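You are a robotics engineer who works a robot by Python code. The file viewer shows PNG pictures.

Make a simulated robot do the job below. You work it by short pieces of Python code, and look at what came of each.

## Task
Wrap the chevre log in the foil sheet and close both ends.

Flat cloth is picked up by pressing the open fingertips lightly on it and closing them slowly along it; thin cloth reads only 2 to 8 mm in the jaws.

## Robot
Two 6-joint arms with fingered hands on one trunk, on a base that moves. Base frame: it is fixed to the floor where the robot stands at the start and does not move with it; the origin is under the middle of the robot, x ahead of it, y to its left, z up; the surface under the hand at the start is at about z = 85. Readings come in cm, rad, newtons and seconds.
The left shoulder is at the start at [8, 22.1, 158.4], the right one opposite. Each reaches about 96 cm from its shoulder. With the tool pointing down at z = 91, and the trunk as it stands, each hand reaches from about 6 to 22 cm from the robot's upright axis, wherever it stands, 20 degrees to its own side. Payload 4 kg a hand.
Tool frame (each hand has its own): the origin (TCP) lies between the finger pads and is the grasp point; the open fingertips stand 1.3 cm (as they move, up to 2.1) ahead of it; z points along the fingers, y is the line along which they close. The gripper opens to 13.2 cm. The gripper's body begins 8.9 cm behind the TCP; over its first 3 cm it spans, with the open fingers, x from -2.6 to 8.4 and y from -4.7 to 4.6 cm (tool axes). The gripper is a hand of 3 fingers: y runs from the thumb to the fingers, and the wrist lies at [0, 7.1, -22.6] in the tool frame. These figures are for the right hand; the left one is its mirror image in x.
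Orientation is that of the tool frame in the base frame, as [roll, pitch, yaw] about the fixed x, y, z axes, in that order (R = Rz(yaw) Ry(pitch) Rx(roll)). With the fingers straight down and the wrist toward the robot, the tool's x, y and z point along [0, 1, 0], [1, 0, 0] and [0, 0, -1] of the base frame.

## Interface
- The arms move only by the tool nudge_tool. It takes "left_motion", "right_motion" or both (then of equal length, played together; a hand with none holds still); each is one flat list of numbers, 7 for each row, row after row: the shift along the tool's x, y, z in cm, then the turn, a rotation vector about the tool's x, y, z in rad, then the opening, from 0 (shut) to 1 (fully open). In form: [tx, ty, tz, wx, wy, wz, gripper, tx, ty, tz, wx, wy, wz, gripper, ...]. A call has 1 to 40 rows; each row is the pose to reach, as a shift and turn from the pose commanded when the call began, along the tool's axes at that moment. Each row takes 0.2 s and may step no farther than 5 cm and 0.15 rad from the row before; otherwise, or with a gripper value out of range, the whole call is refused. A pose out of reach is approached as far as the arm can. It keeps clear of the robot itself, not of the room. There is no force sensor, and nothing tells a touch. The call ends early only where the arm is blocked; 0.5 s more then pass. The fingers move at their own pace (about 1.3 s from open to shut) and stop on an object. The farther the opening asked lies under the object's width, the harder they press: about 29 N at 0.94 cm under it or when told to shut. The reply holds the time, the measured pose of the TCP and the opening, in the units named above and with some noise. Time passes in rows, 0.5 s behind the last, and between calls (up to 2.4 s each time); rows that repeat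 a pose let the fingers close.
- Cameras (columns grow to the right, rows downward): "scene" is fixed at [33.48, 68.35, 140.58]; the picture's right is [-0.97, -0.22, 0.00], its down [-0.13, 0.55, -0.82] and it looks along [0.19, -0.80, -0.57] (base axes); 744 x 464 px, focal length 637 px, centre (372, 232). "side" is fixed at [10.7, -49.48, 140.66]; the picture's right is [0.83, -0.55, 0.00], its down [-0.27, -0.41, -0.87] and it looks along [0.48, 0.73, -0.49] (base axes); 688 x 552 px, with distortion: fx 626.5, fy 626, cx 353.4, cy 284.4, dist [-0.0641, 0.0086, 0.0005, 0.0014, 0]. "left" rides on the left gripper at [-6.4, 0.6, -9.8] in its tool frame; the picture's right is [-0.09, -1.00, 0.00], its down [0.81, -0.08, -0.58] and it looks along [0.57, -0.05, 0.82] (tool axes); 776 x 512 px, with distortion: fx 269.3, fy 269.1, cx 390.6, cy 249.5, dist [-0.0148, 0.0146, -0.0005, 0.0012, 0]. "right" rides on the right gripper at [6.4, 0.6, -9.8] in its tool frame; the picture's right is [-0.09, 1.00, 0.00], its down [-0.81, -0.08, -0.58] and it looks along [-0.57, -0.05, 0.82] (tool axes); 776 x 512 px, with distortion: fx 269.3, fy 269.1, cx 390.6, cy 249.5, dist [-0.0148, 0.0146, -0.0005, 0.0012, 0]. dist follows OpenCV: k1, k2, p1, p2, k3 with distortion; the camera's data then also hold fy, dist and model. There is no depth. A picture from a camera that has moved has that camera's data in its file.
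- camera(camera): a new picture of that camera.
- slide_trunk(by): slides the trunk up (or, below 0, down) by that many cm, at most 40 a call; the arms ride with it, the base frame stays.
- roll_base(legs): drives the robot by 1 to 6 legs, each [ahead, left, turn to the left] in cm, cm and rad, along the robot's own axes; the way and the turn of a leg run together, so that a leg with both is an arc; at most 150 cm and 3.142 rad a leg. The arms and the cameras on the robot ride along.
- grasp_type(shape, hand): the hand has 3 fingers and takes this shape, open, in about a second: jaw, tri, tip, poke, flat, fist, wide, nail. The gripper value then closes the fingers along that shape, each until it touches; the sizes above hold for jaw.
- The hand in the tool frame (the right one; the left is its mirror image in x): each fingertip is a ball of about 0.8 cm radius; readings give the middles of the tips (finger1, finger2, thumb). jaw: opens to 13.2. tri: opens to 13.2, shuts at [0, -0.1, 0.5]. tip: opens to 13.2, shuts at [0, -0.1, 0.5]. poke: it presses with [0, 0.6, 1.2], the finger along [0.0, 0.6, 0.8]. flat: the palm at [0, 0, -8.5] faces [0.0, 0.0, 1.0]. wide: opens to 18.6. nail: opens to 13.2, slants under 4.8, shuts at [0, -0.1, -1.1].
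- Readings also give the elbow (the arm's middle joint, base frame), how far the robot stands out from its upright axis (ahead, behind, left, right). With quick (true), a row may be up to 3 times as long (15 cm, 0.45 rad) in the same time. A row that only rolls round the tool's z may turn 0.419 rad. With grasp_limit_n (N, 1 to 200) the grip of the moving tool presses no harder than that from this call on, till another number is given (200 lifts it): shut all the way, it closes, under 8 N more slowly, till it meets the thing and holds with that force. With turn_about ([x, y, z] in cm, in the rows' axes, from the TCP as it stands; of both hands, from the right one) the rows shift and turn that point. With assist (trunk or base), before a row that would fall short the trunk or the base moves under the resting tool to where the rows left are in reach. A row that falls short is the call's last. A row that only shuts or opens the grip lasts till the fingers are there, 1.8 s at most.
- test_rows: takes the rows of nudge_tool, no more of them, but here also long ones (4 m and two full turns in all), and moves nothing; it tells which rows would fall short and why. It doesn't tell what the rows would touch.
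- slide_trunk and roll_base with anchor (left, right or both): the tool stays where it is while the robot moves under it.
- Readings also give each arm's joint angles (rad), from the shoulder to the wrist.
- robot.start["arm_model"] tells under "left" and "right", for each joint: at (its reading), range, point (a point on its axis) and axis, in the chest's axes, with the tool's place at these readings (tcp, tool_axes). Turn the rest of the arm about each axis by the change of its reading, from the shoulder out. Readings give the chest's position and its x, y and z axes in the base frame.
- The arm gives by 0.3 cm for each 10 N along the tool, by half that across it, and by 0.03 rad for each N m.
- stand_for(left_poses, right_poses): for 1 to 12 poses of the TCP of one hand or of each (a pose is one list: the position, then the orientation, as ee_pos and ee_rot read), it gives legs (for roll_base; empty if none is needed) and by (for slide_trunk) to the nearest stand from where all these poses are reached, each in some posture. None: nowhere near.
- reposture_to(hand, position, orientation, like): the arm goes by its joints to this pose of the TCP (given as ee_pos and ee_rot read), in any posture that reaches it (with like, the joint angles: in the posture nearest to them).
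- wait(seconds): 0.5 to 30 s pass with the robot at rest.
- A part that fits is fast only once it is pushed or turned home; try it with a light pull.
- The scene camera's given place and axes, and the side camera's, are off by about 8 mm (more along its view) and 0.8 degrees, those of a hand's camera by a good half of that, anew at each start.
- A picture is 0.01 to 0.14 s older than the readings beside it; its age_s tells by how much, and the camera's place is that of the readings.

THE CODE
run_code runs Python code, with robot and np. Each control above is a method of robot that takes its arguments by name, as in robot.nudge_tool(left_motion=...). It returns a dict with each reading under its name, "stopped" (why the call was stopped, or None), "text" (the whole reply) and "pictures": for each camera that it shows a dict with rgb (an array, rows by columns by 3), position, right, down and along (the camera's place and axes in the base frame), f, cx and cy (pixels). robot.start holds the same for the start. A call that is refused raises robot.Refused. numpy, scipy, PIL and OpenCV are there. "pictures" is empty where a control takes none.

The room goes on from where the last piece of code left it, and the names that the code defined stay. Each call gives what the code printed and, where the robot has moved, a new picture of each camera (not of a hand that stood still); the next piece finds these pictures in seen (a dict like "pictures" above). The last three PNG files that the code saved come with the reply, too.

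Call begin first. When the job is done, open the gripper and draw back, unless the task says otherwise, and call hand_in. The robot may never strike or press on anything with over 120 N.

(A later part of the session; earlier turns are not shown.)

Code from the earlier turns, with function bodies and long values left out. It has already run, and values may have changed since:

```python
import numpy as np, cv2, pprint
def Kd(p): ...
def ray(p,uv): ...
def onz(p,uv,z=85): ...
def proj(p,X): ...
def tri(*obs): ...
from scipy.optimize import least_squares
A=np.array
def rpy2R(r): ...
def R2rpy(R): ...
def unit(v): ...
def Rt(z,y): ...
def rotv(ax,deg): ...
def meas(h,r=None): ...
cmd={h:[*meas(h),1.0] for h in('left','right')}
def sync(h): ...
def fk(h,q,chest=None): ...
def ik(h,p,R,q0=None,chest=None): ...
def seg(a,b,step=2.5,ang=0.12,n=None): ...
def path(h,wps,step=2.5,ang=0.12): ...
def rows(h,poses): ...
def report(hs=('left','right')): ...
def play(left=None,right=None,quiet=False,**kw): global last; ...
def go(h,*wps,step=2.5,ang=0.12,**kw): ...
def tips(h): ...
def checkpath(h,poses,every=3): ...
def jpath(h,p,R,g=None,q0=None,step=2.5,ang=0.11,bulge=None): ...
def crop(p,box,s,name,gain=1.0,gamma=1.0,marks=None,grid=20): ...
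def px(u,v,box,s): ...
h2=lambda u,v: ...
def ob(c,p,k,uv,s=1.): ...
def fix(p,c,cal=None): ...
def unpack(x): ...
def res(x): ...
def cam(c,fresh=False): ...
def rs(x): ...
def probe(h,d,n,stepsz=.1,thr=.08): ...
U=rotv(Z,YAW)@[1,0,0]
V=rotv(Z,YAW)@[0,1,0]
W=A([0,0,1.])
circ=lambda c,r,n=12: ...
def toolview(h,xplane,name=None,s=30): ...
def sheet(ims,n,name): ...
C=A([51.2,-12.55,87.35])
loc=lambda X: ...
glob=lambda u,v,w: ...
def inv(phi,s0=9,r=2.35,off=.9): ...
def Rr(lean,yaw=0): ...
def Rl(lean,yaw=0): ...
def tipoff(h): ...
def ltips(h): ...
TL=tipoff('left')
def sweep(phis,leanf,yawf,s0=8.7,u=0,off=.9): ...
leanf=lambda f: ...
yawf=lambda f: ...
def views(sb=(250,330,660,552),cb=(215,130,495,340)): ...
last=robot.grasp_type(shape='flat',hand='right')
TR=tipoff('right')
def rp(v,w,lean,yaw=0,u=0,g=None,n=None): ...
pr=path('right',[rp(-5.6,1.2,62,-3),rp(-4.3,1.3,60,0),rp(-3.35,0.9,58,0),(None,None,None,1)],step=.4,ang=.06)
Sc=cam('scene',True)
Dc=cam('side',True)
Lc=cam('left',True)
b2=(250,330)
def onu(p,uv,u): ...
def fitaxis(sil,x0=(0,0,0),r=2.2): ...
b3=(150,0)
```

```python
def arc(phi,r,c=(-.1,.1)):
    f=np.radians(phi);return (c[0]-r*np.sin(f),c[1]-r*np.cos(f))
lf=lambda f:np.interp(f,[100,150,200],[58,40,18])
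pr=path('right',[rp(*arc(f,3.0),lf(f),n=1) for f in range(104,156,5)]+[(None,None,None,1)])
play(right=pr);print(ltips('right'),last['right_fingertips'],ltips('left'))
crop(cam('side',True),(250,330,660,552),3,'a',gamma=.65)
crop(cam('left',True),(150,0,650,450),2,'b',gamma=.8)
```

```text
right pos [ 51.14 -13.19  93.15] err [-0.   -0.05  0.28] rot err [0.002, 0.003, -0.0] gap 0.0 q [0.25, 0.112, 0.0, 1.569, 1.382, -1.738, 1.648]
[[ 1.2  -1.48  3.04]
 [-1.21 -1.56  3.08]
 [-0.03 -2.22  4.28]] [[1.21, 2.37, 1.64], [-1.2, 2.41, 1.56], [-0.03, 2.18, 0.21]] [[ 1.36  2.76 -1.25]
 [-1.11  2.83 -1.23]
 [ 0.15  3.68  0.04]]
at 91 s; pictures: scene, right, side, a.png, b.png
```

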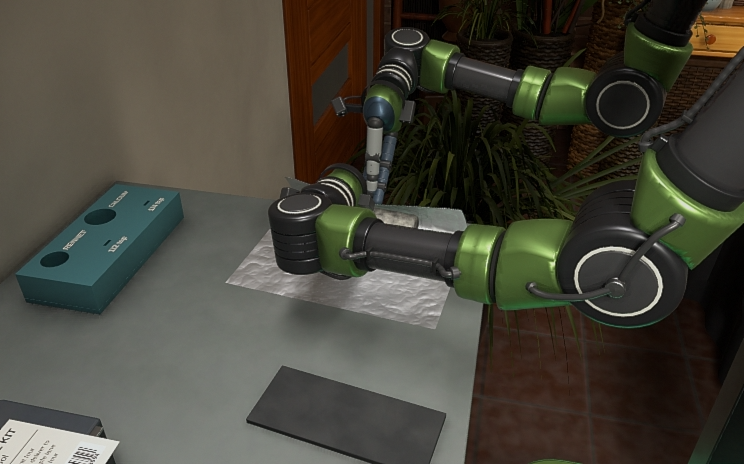

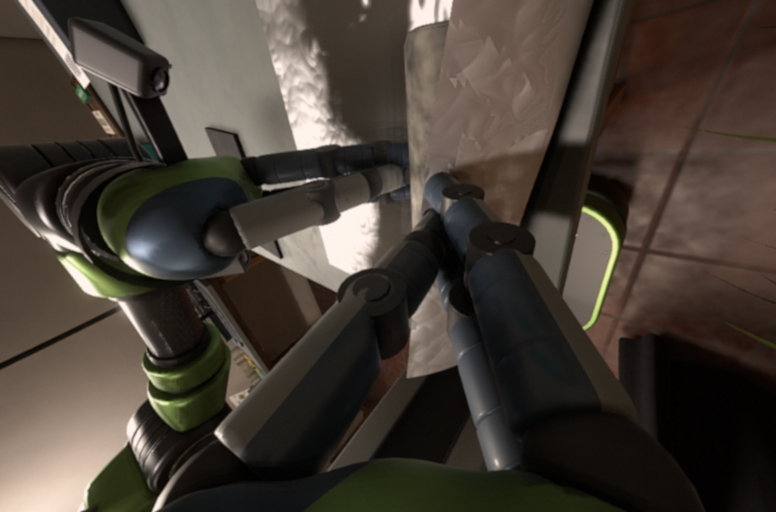

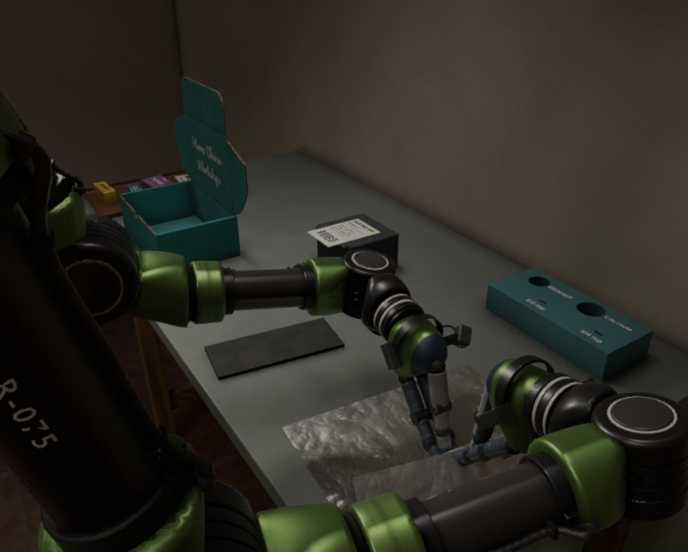

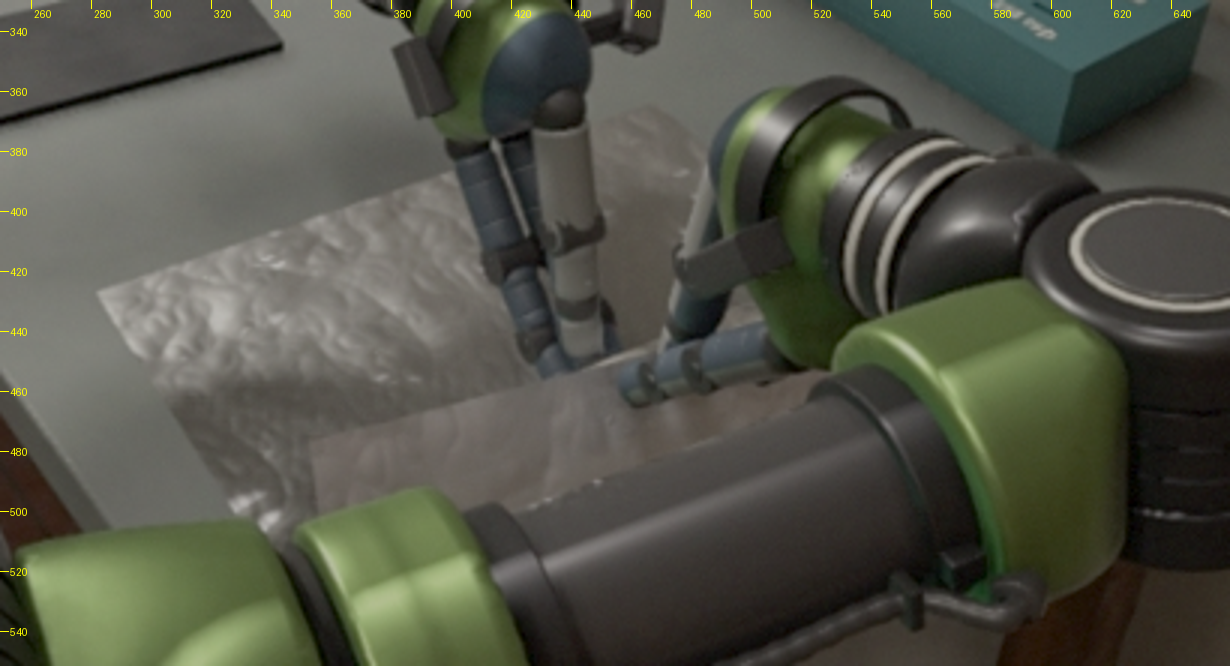

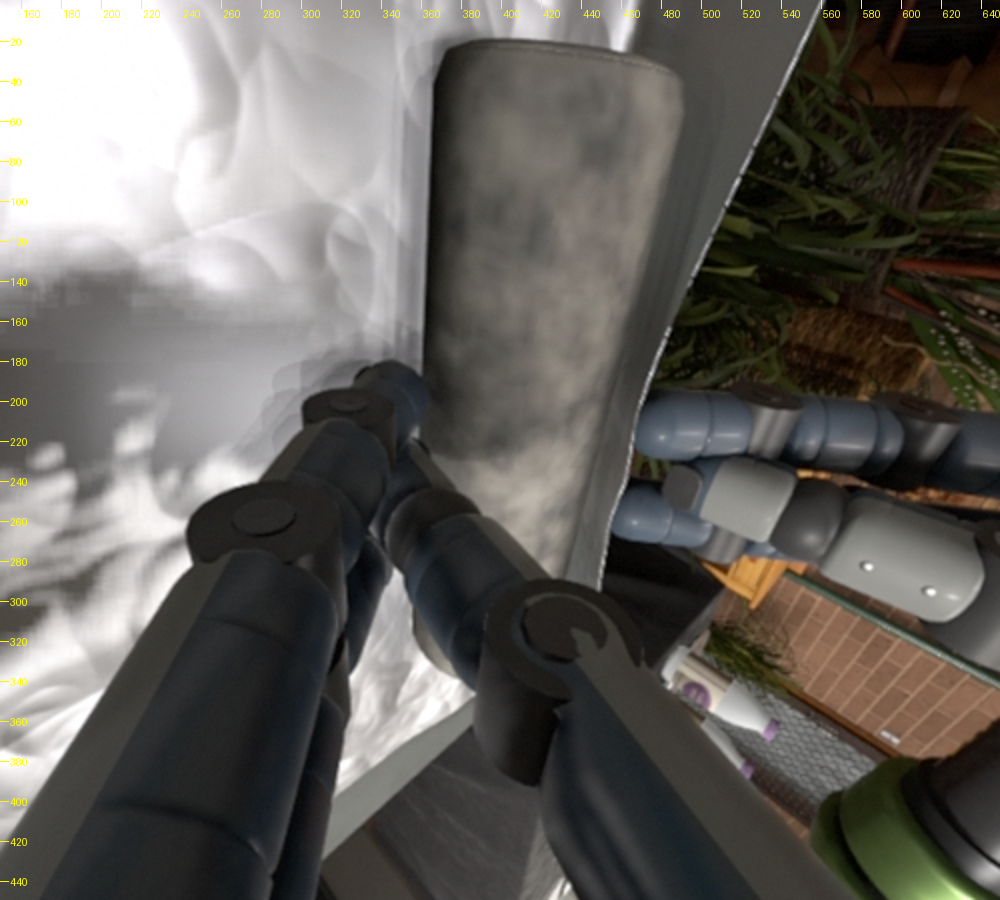

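```python
pr=path('right',[rp(-3.5,3.2,48),rp(-7.5,1.5,60,-3),(None,None,None,3)],step=.6,ang=.08)
play(right=pr);print(ltips('right'))
Dc=cam('side',True);Sc=cam('scene',True)
crop(Dc,(250,330,660,552),3,'a',gamma=.65)
crop(cam('left',True),(150,0,650,450),2,'b',gamma=.8)
crop(Sc,(215,130,495,340),4,'c')
```

```text
right pos [ 50.51 -20.29  91.9 ] err [ 0.08 -0.03  0.21] rot err [0.008, -0.002, -0.005] gap 0.0 q [0.497, 0.199, 0.0, 1.175, 1.691, -1.937, 1.424]
[[ 1.29 -7.58  1.68]
 [-1.12 -7.53  1.68]
 [-0.01 -8.66  2.55]]
at 97 s; pictures: scene, right, side, a.png, b.png, c.png
```

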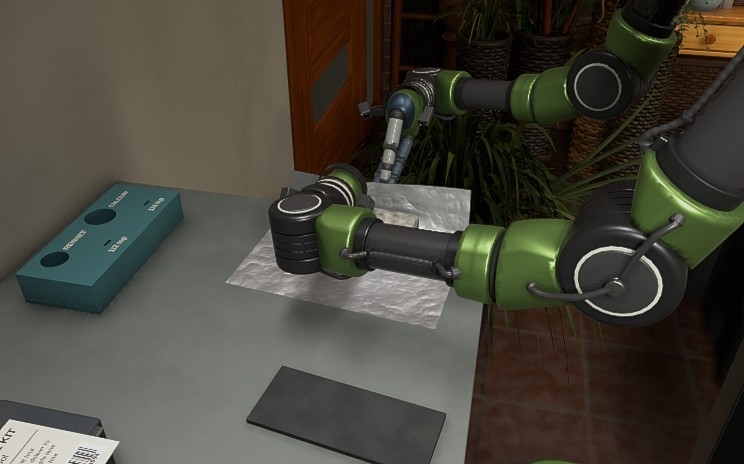

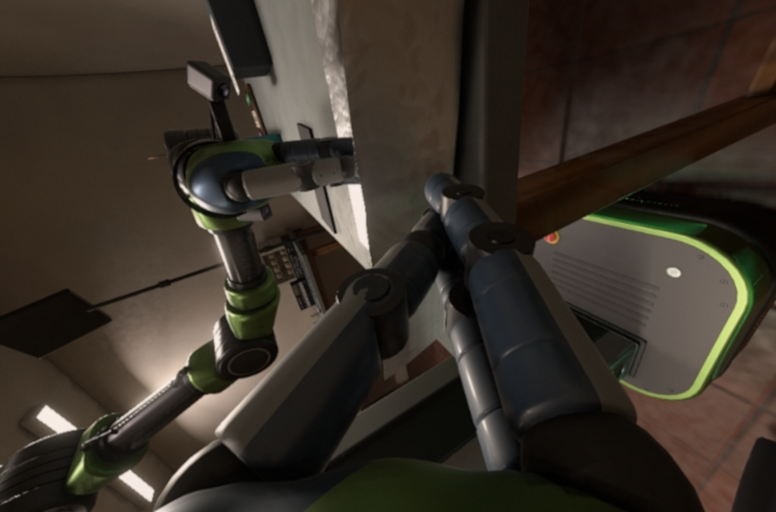

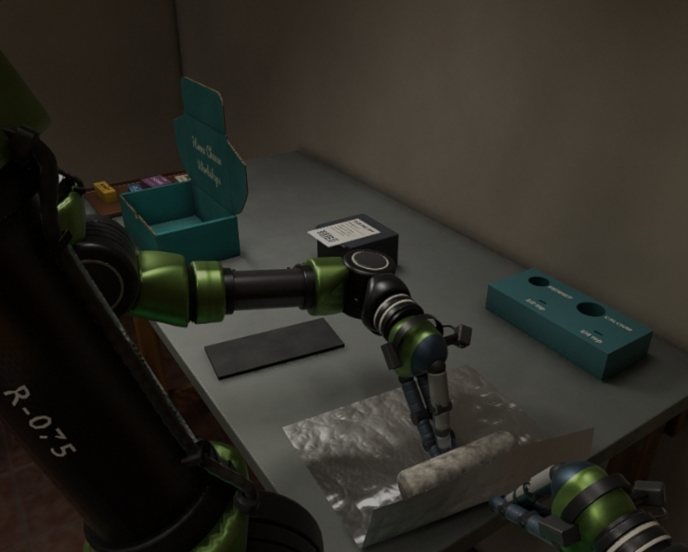

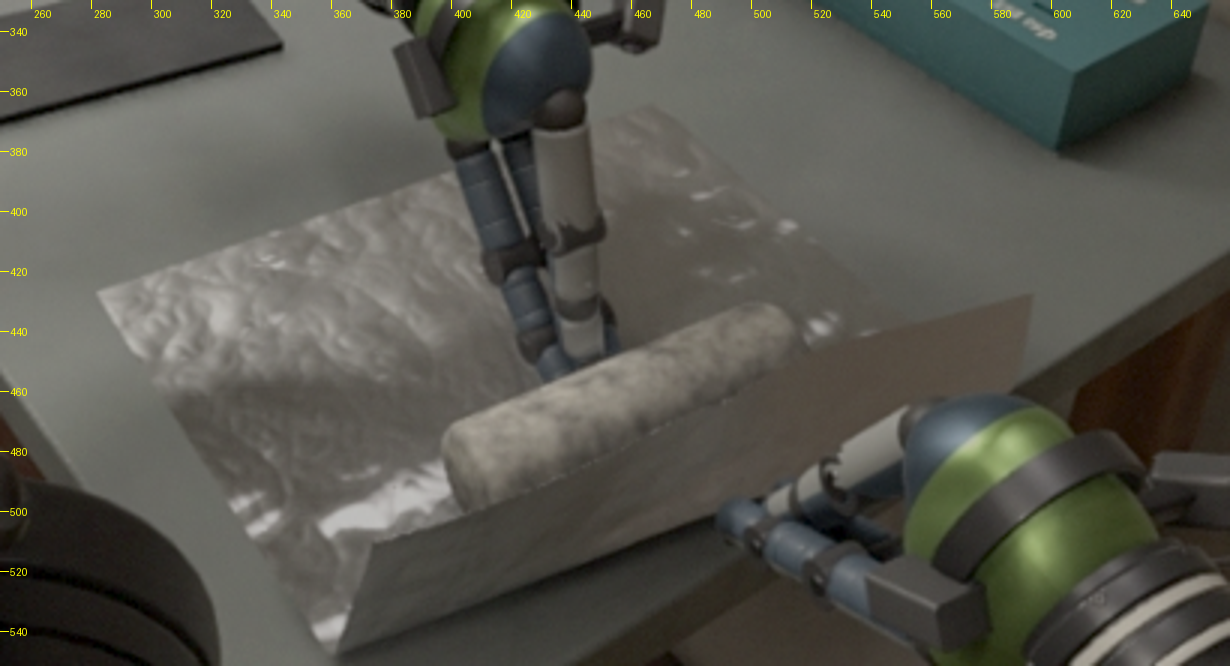

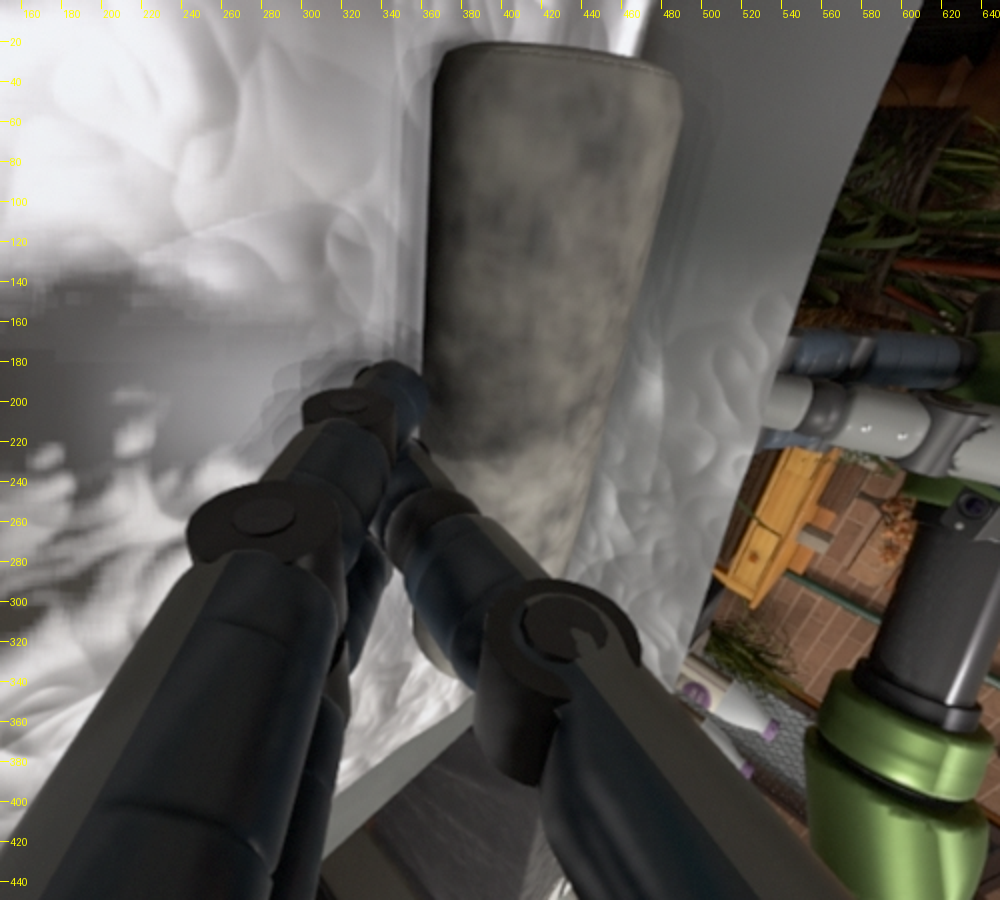

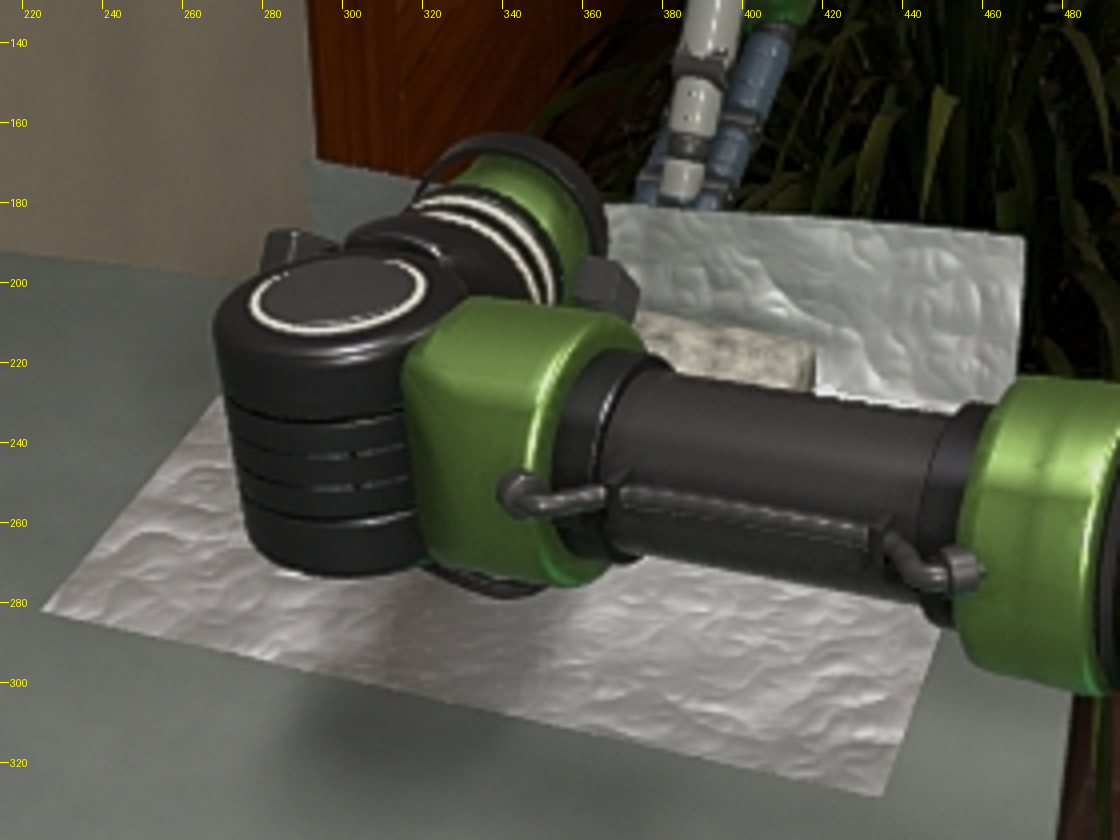

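```python
b1=(215,130)
for a,b in[(px(1025,238,b1,4),px(373,545,b2,3)),(px(302,157,b1,4),px(1033,295,b2,3))]:
    X,e=tri((Sc,a),(Dc,b));print(loc(X),e)
Lc=cam('left')
def linept(obs,u):
    # point at station u on an edge that is seen in several cameras; obs: (cam,uvA,uvB)
    M=[];y=[]
    for p,a,b in obs:
        o,v1=ray(p,a);_,v2=ray(p,b);n=unit(np.cross(v1,v2));M.append([n@V,n@W]);y.append(n@(o-C-u*U))
    return np.linalg.lstsq(A(M),A(y),rcond=None)[0]
for u in(-3,0,3,6): print(u,linept([(Sc,px(610,203,b1,4),px(800,214,b1,4)),(Dc,px(560,478,b2,3),px(810,352,b2,3)),(Lc,px(855,150,b3,2),px(745,470,b3,2))],u))
print('crease',loc(onz(Dc,px(335,652,b2,3),85.2)),loc(onz(Dc,px(700,520,b2,3),85.2)))
for lean,v,w in[(10,-5,2),(0,-2.4,5),(-25,1.5,4.5),(-45,2.5,2.5)]:
    print(lean,*ik('right',glob(2,v,w),Rr(lean)))
```

```text
[-14.66  -5.03   5.24] [0.08, 0.08]
[15.13 -5.47  3.47] [0.08, 0.08]
-3 [-4.81  4.53]
0 [-4.53  4.36]
3 [-4.25  4.2 ]
6 [-3.97  4.03]
crease [-14.92  -3.14  -2.15] [ 0.17 -4.48 -2.15]
10 [ 0.15  0.17  0.    1.61  0.89 -1.74  1.7 ] 0.0
0 [ 0.    0.19  0.    1.71  0.71 -1.76  1.86] 0.0
-25 [-0.3   0.29  0.    1.59  0.25 -1.77  2.03] 0.0
-45 [-0.45  0.39  0.    1.32 -0.08 -1.75  2.11] 0.0
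at 97 s; pictures: none, as the robot has not moved
```

```python
def lp(v,w,lean,yaw=0,u=0,g=None,n=None):
    R=Rl(lean,yaw);return (glob(u,v,w)-R@TL,R,g,n)
def rt(v,w,lean,yaw=0,u=0,g=None,n=None):   # centre between the tips
    R=Rr(lean,yaw);return (glob(u,v,w)-R@A([0,0,.45]),R,g,n)
pl=path('left',[lp(3.05,-.65,54)],step=.3,ang=.04)
pr=path('right',[rp(-10,3,56,-3),rt(-10,10,20,u=.5)],step=1.5,ang=.1);checkpath('right',pr,4)
play(left=pl,right=pr)
last=robot.grasp_type(shape='jaw',hand='right');cmd['right'][2]=1
go('right',(None,None,.22,1),(None,None,.22,6),rt(-5.2,7.5,6,u=.5),step=1.2)
go('right',rt(-4.9,2.8,6,u=.5),(None,None,None,2),step=.7)
print(ltips('right'),ltips('left'))
crop(cam('left',True),(150,0,776,450),2,'b',gamma=.8)
```

```text
0 [ 50.32 -21.4   92.44] [ 0.51  0.21  0.    1.2   1.66 -1.95  1.45] 0.0
4 [ 50.43 -22.61  95.16] [ 0.47  0.18  0.    1.51  1.44 -1.93  1.64] 0.0
8 [ 50.71 -22.7   97.77] [ 0.34  0.19  0.    1.76  1.14 -1.96  1.8 ] 0.0
left pos [51.64 -9.64 89.34] err [ 0.15 -0.09 -0.21] rot err [0.002, 0.001, 0.001] gap 0.02 q [-0.201, 0.281, 0.0, 1.063, 1.66, -1.485, 1.335]
right pos [ 50.78 -22.63  97.84] err [0.07 0.07 0.07] rot err [0.001, 0.003, -0.002] gap 0.0 q [0.347, 0.183, 0.0, 1.777, 1.147, -1.965, 1.808]
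right pos [ 51.18 -17.7   95.37] err [-0.01  0.12  0.07] rot err [0.003, 0.001, -0.002] gap 2.75 q [0.119, 0.152, 0.0, 1.833, 0.853, -1.862, 1.862]
right pos [ 51.07 -17.47  90.74] err [-0.14  0.05  0.14] rot err [0.005, 0.001, -0.002] gap 2.75 q [0.113, 0.12, 0.0, 1.733, 0.829, -1.772, 1.766]
[[ 1.55 -7.    2.59]
 [-0.76 -7.05  2.51]
 [ 0.35 -2.52  3.25]] [[ 1.35  2.97 -0.84]
 [-1.12  3.04 -0.83]
 [ 0.14  4.08  0.29]]
at 109 s; pictures: scene, right, left, side, b.png
```

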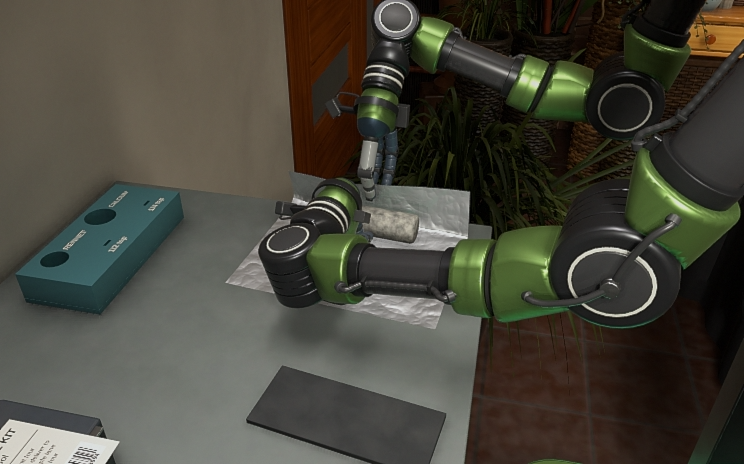

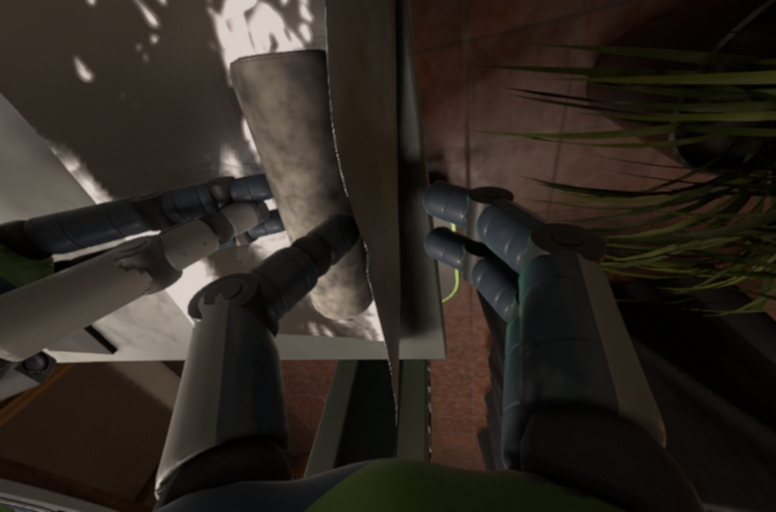

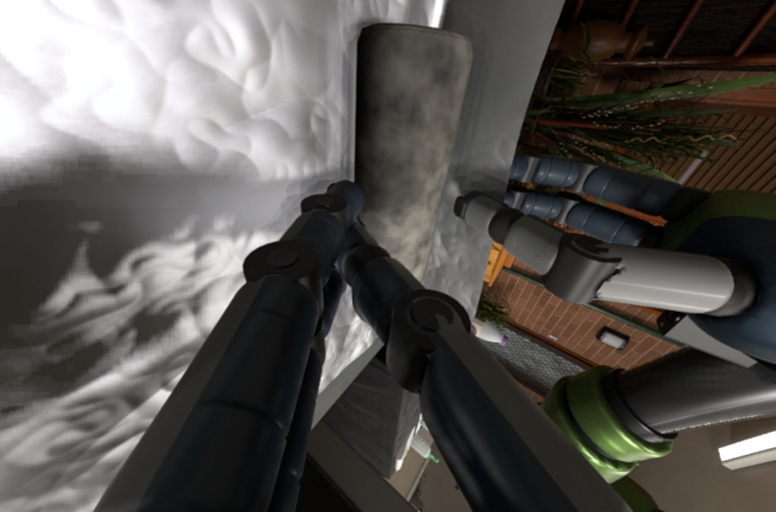

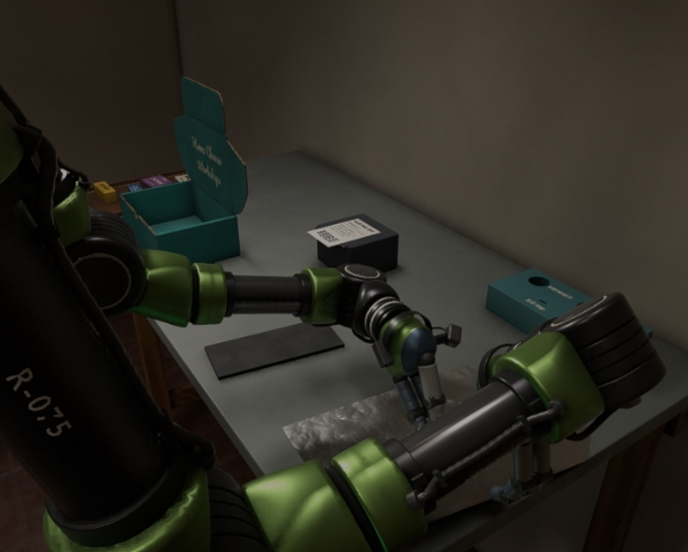

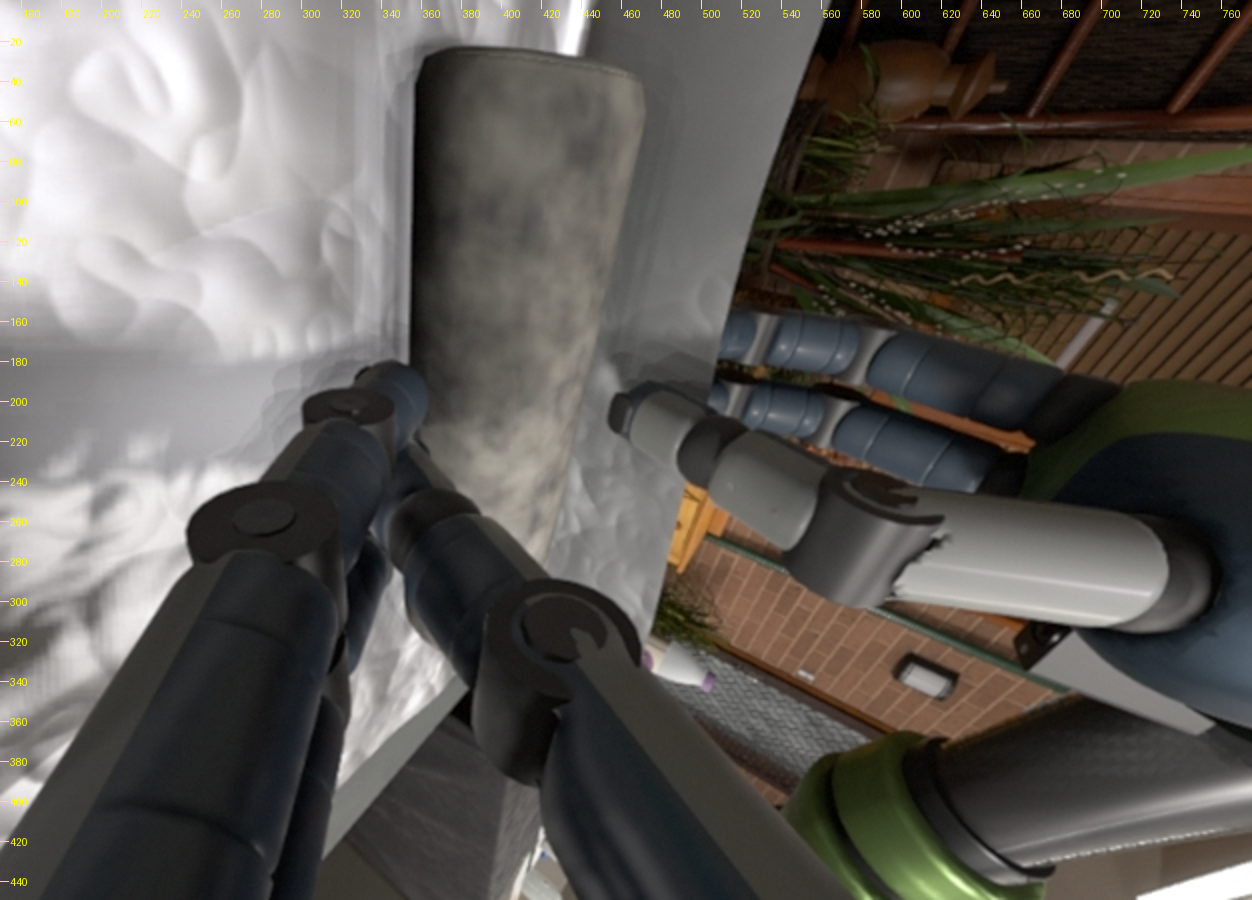

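```python
go('right',(None,None,0,8),(None,None,0,5),grasp_limit_n=5)
print(ltips('right'),last['right_fingertips'])
im1=crop(cam('right',True),(200,0,600,450),2,'a',gamma=.7)
go('right',rt(-4.2,4.2,6,u=.5),rt(-2.6,5.3,4,u=.5),(None,None,None,2),step=.35)
print(ltips('right'),last['right_fingertips'])
crop(cam('left',True),(150,0,776,450),2,'b',gamma=.8)
crop(cam('scene',True),(215,130,495,340),4,'c')
```

```text
right pos [ 51.08 -17.47  90.76] err [-0.13  0.05  0.16] rot err [0.005, -0.001, -0.002] gap 0.01 q [0.113, 0.119, 0.0, 1.733, 0.829, -1.772, 1.766]
[[ 1.59 -5.2   2.8 ]
 [-0.83 -5.4   2.72]
 [ 0.39 -4.3   2.96]] [[1.23, 0.35, 0.58], [-1.19, 0.57, 0.63], [0.03, -0.56, 0.51]]
right pos [ 51.47 -15.17  93.11] err [0.03 0.05 0.01] rot err [0.007, 0.0, -0.003] gap 0.01 q [0.042, 0.14, 0.0, 1.789, 0.792, -1.784, 1.864]
[[ 1.75 -2.89  5.15]
 [-0.67 -3.1   5.09]
 [ 0.56 -1.98  5.29]] [[1.23, 0.35, 0.58], [-1.19, 0.57, 0.63], [0.03, -0.56, 0.51]]
at 117 s; pictures: scene, right, side, a.png, b.png, c.png
```

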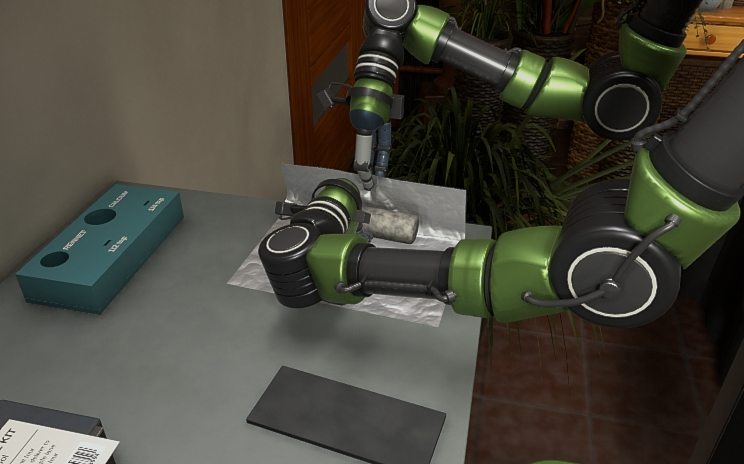

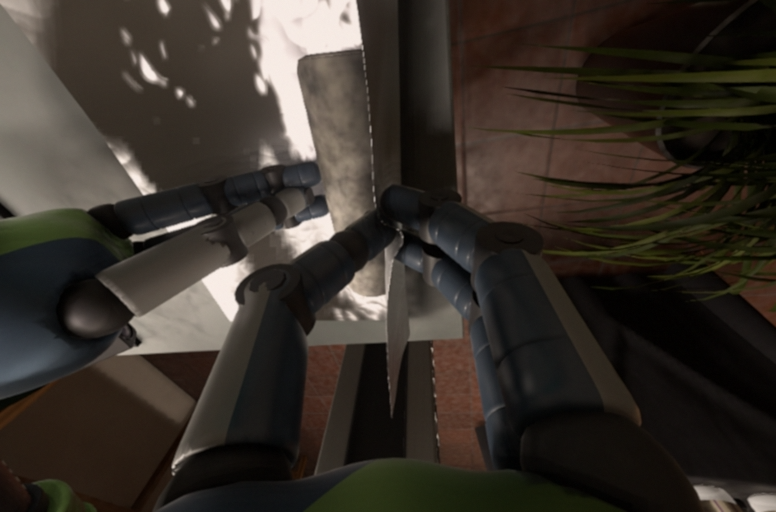

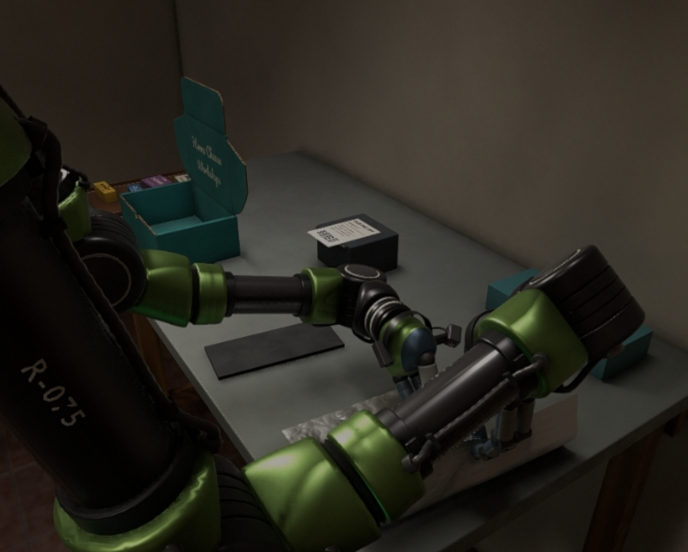

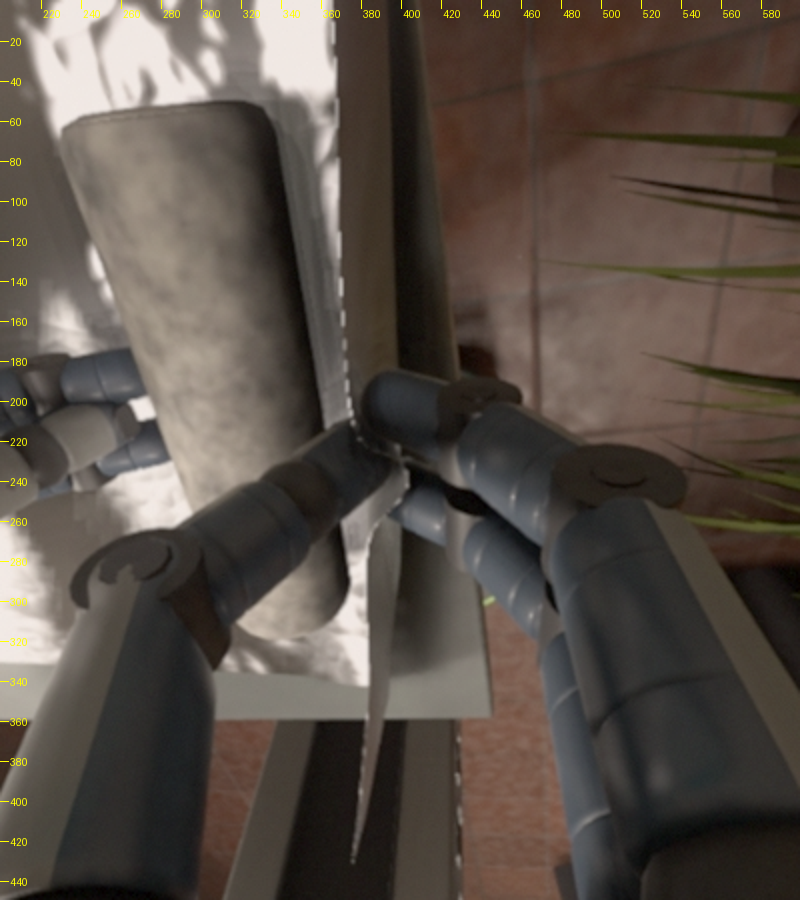

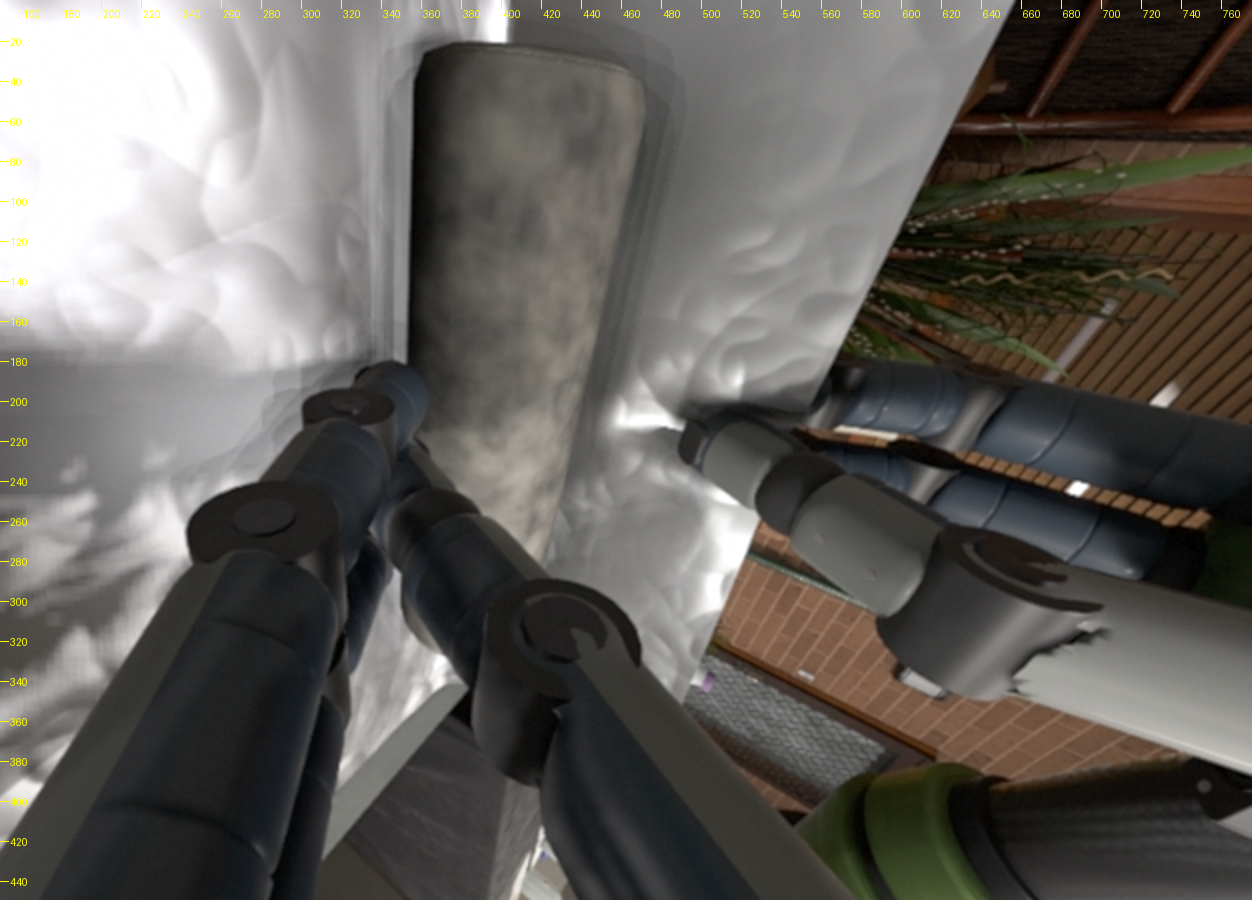

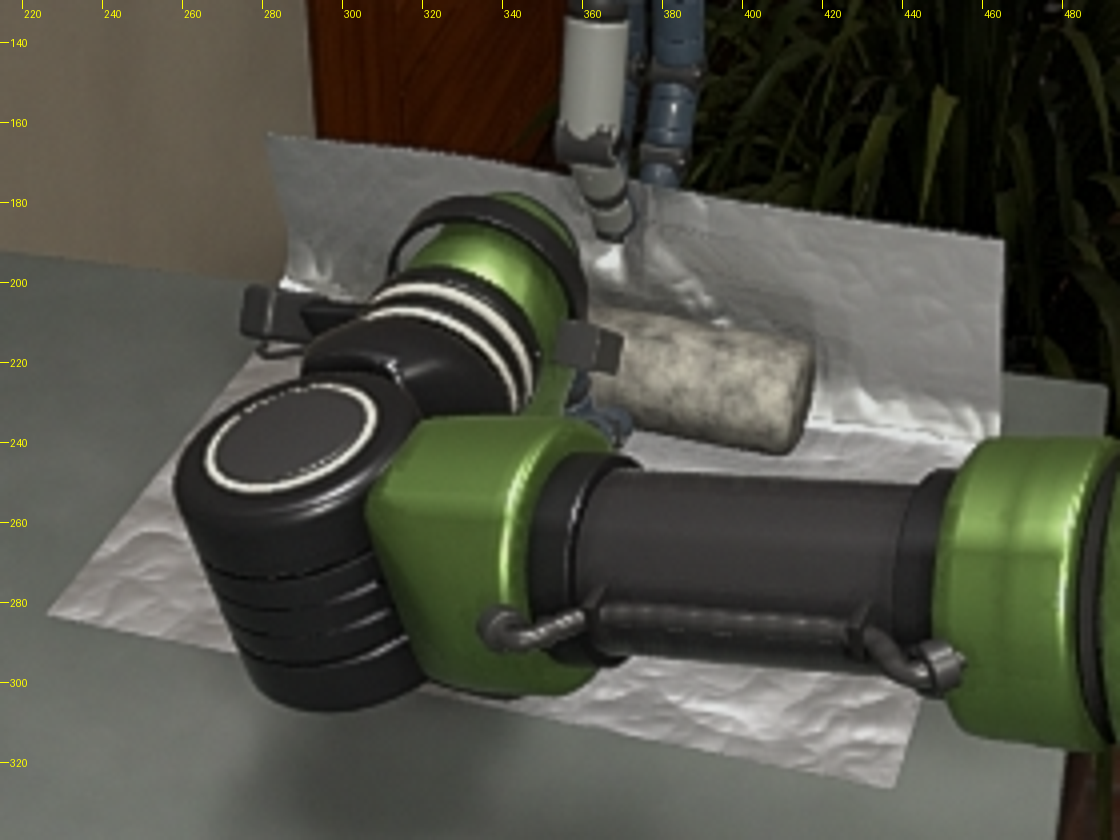

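```python
go('right',rt(-1.7,6.5,4,u=.5),rt(-.7,7.4,2,u=.5),(None,None,None,3),step=.25)
print(ltips('right'),last['right_fingertips'],ltips('left'))
crop(cam('left',True),(150,0,776,450),2,'b',gamma=.8)
crop(cam('scene',True),(215,130,495,340),4,'c')
```

```text
right pos [ 51.74 -13.26  95.4 ] err [0.11 0.05 0.2 ] rot err [0.009, -0.002, -0.002] gap 0.01 q [-0.021, 0.166, 0.0, 1.831, 0.761, -1.801, 1.946]
[[ 1.84 -0.98  7.46]
 [-0.63 -1.13  7.34]
 [ 0.64 -0.07  7.56]] [[1.23, 0.35, 0.58], [-1.24, 0.51, 0.69], [0.03, -0.56, 0.51]] [[ 1.35  2.99 -0.85]
 [-1.12  3.06 -0.84]
 [ 0.14  4.1   0.28]]
at 121 s; pictures: scene, right, side, b.png, c.png
```

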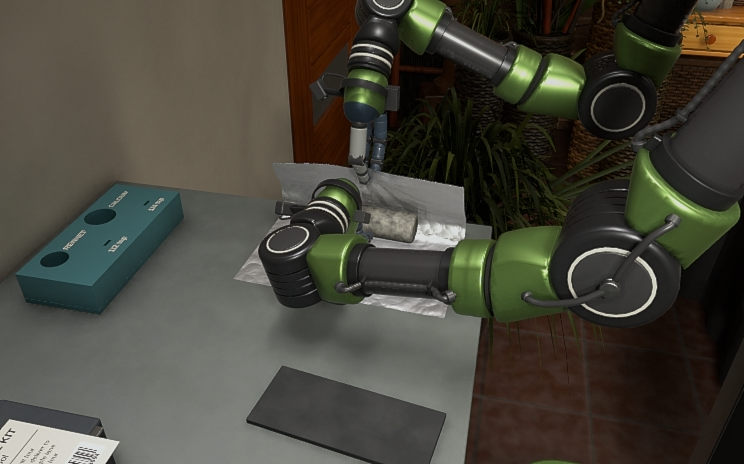

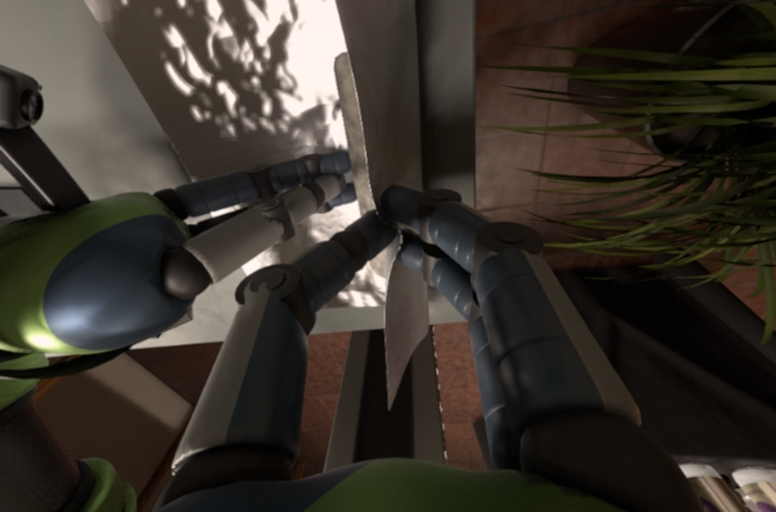

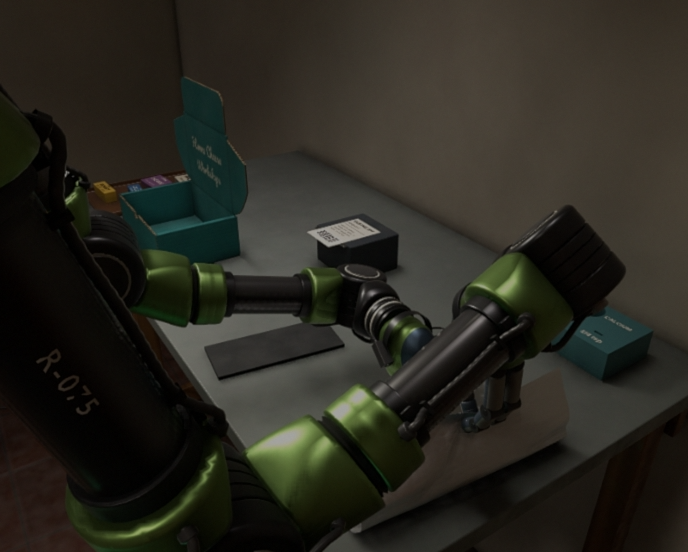

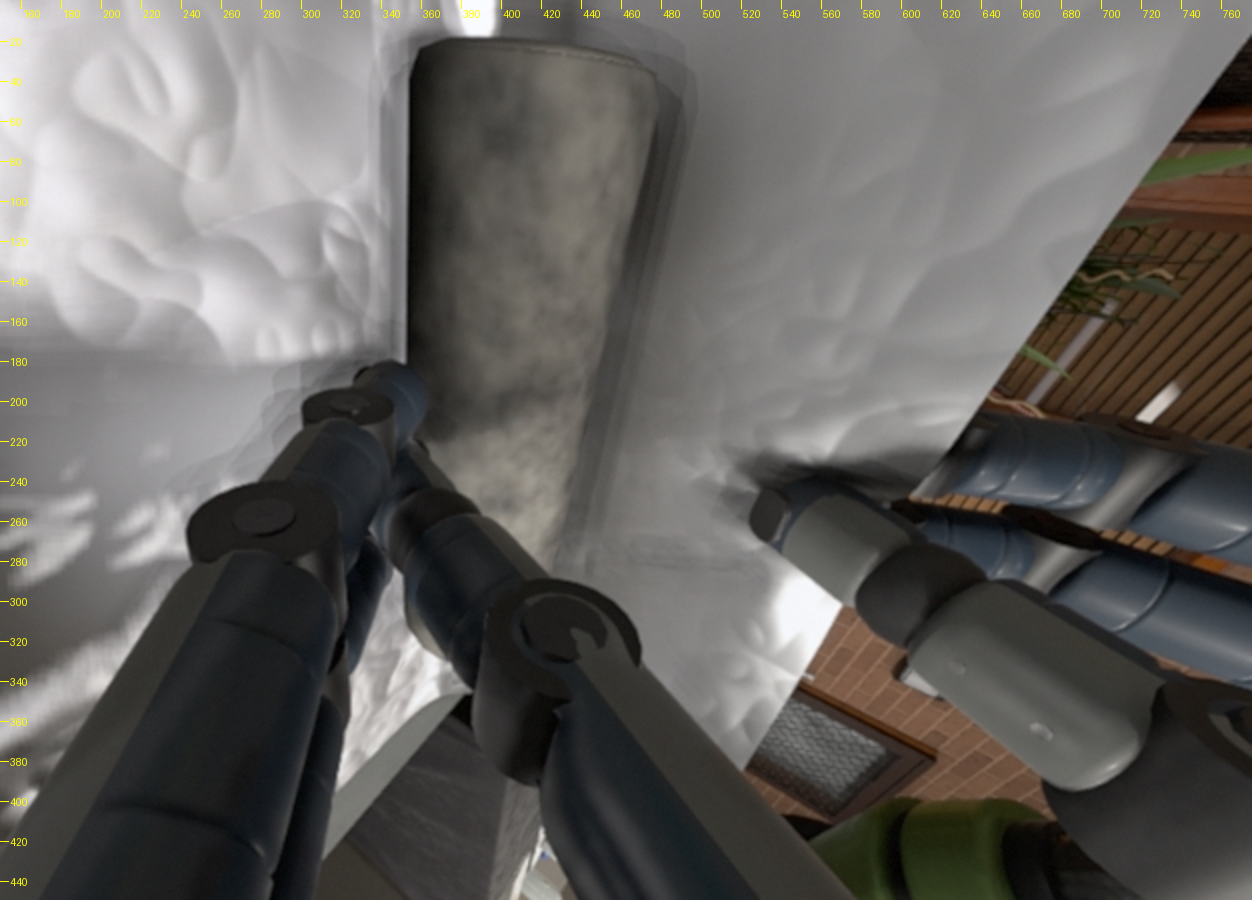

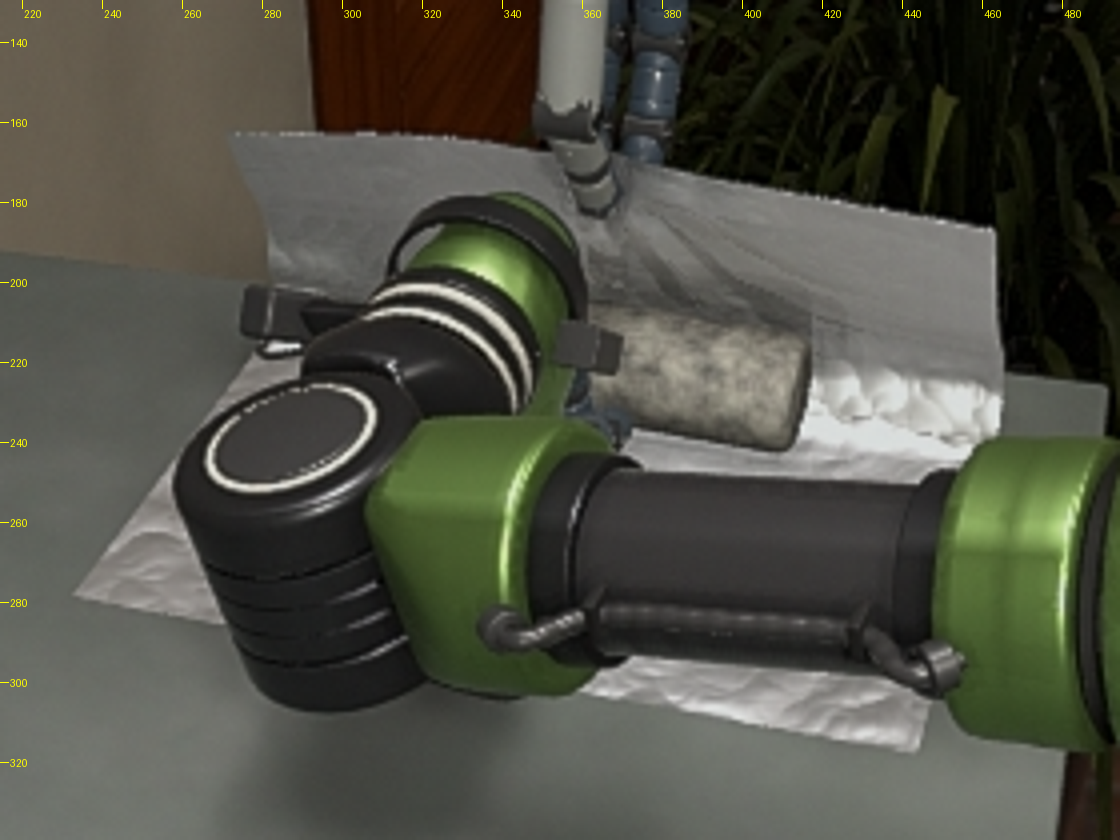

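```python
go('right',rt(.7,6.5,9,u=.5),(None,None,None,2),step=.3)
im=crop(cam('scene',True),(215,130,495,340),4,'a')
go('right',rt(-1.2,6.9,9,u=.5),step=.4)
go('right',(None,None,.25,5),(None,None,.25,4),rt(-4.5,7,12,u=.5),step=.6)
go('right',rt(-6,10.5,16,u=.5),rt(-12,10.5,35,u=.3),step=1)
Sc=cam('scene',True);Dc=cam('side',True)
crop(Dc,(250,330,660,552),3,'b',gamma=.65);crop(Sc,(215,130,495,340),4,'c')
```

```text
right pos [ 51.9  -11.87  94.28] err [ 0.14  0.1  -0.01] rot err [0.005, -0.003, -0.0] gap 0.01 q [0.009, 0.147, 0.0, 1.792, 0.873, -1.742, 1.906]
right pos [ 51.75 -13.72  94.81] err [0.18 0.14 0.12] rot err [0.007, -0.003, -0.0] gap 0.01 q [0.052, 0.147, 0.0, 1.806, 0.887, -1.78, 1.89]
right pos [ 51.29 -17.1   94.92] err [0.04 0.07 0.13] rot err [0.006, -0.003, -0.0] gap 3.36 q [0.159, 0.145, 0.0, 1.791, 0.96, -1.834, 1.827]
right pos [ 50.27 -24.75  98.34] err [-0.03  0.03  0.12] rot err [0.004, 0.003, -0.003] gap 3.37 q [0.487, 0.206, 0.0, 1.632, 1.405, -2.002, 1.751]
at 132 s; pictures: scene, right, side, a.png, b.png, c.png
```

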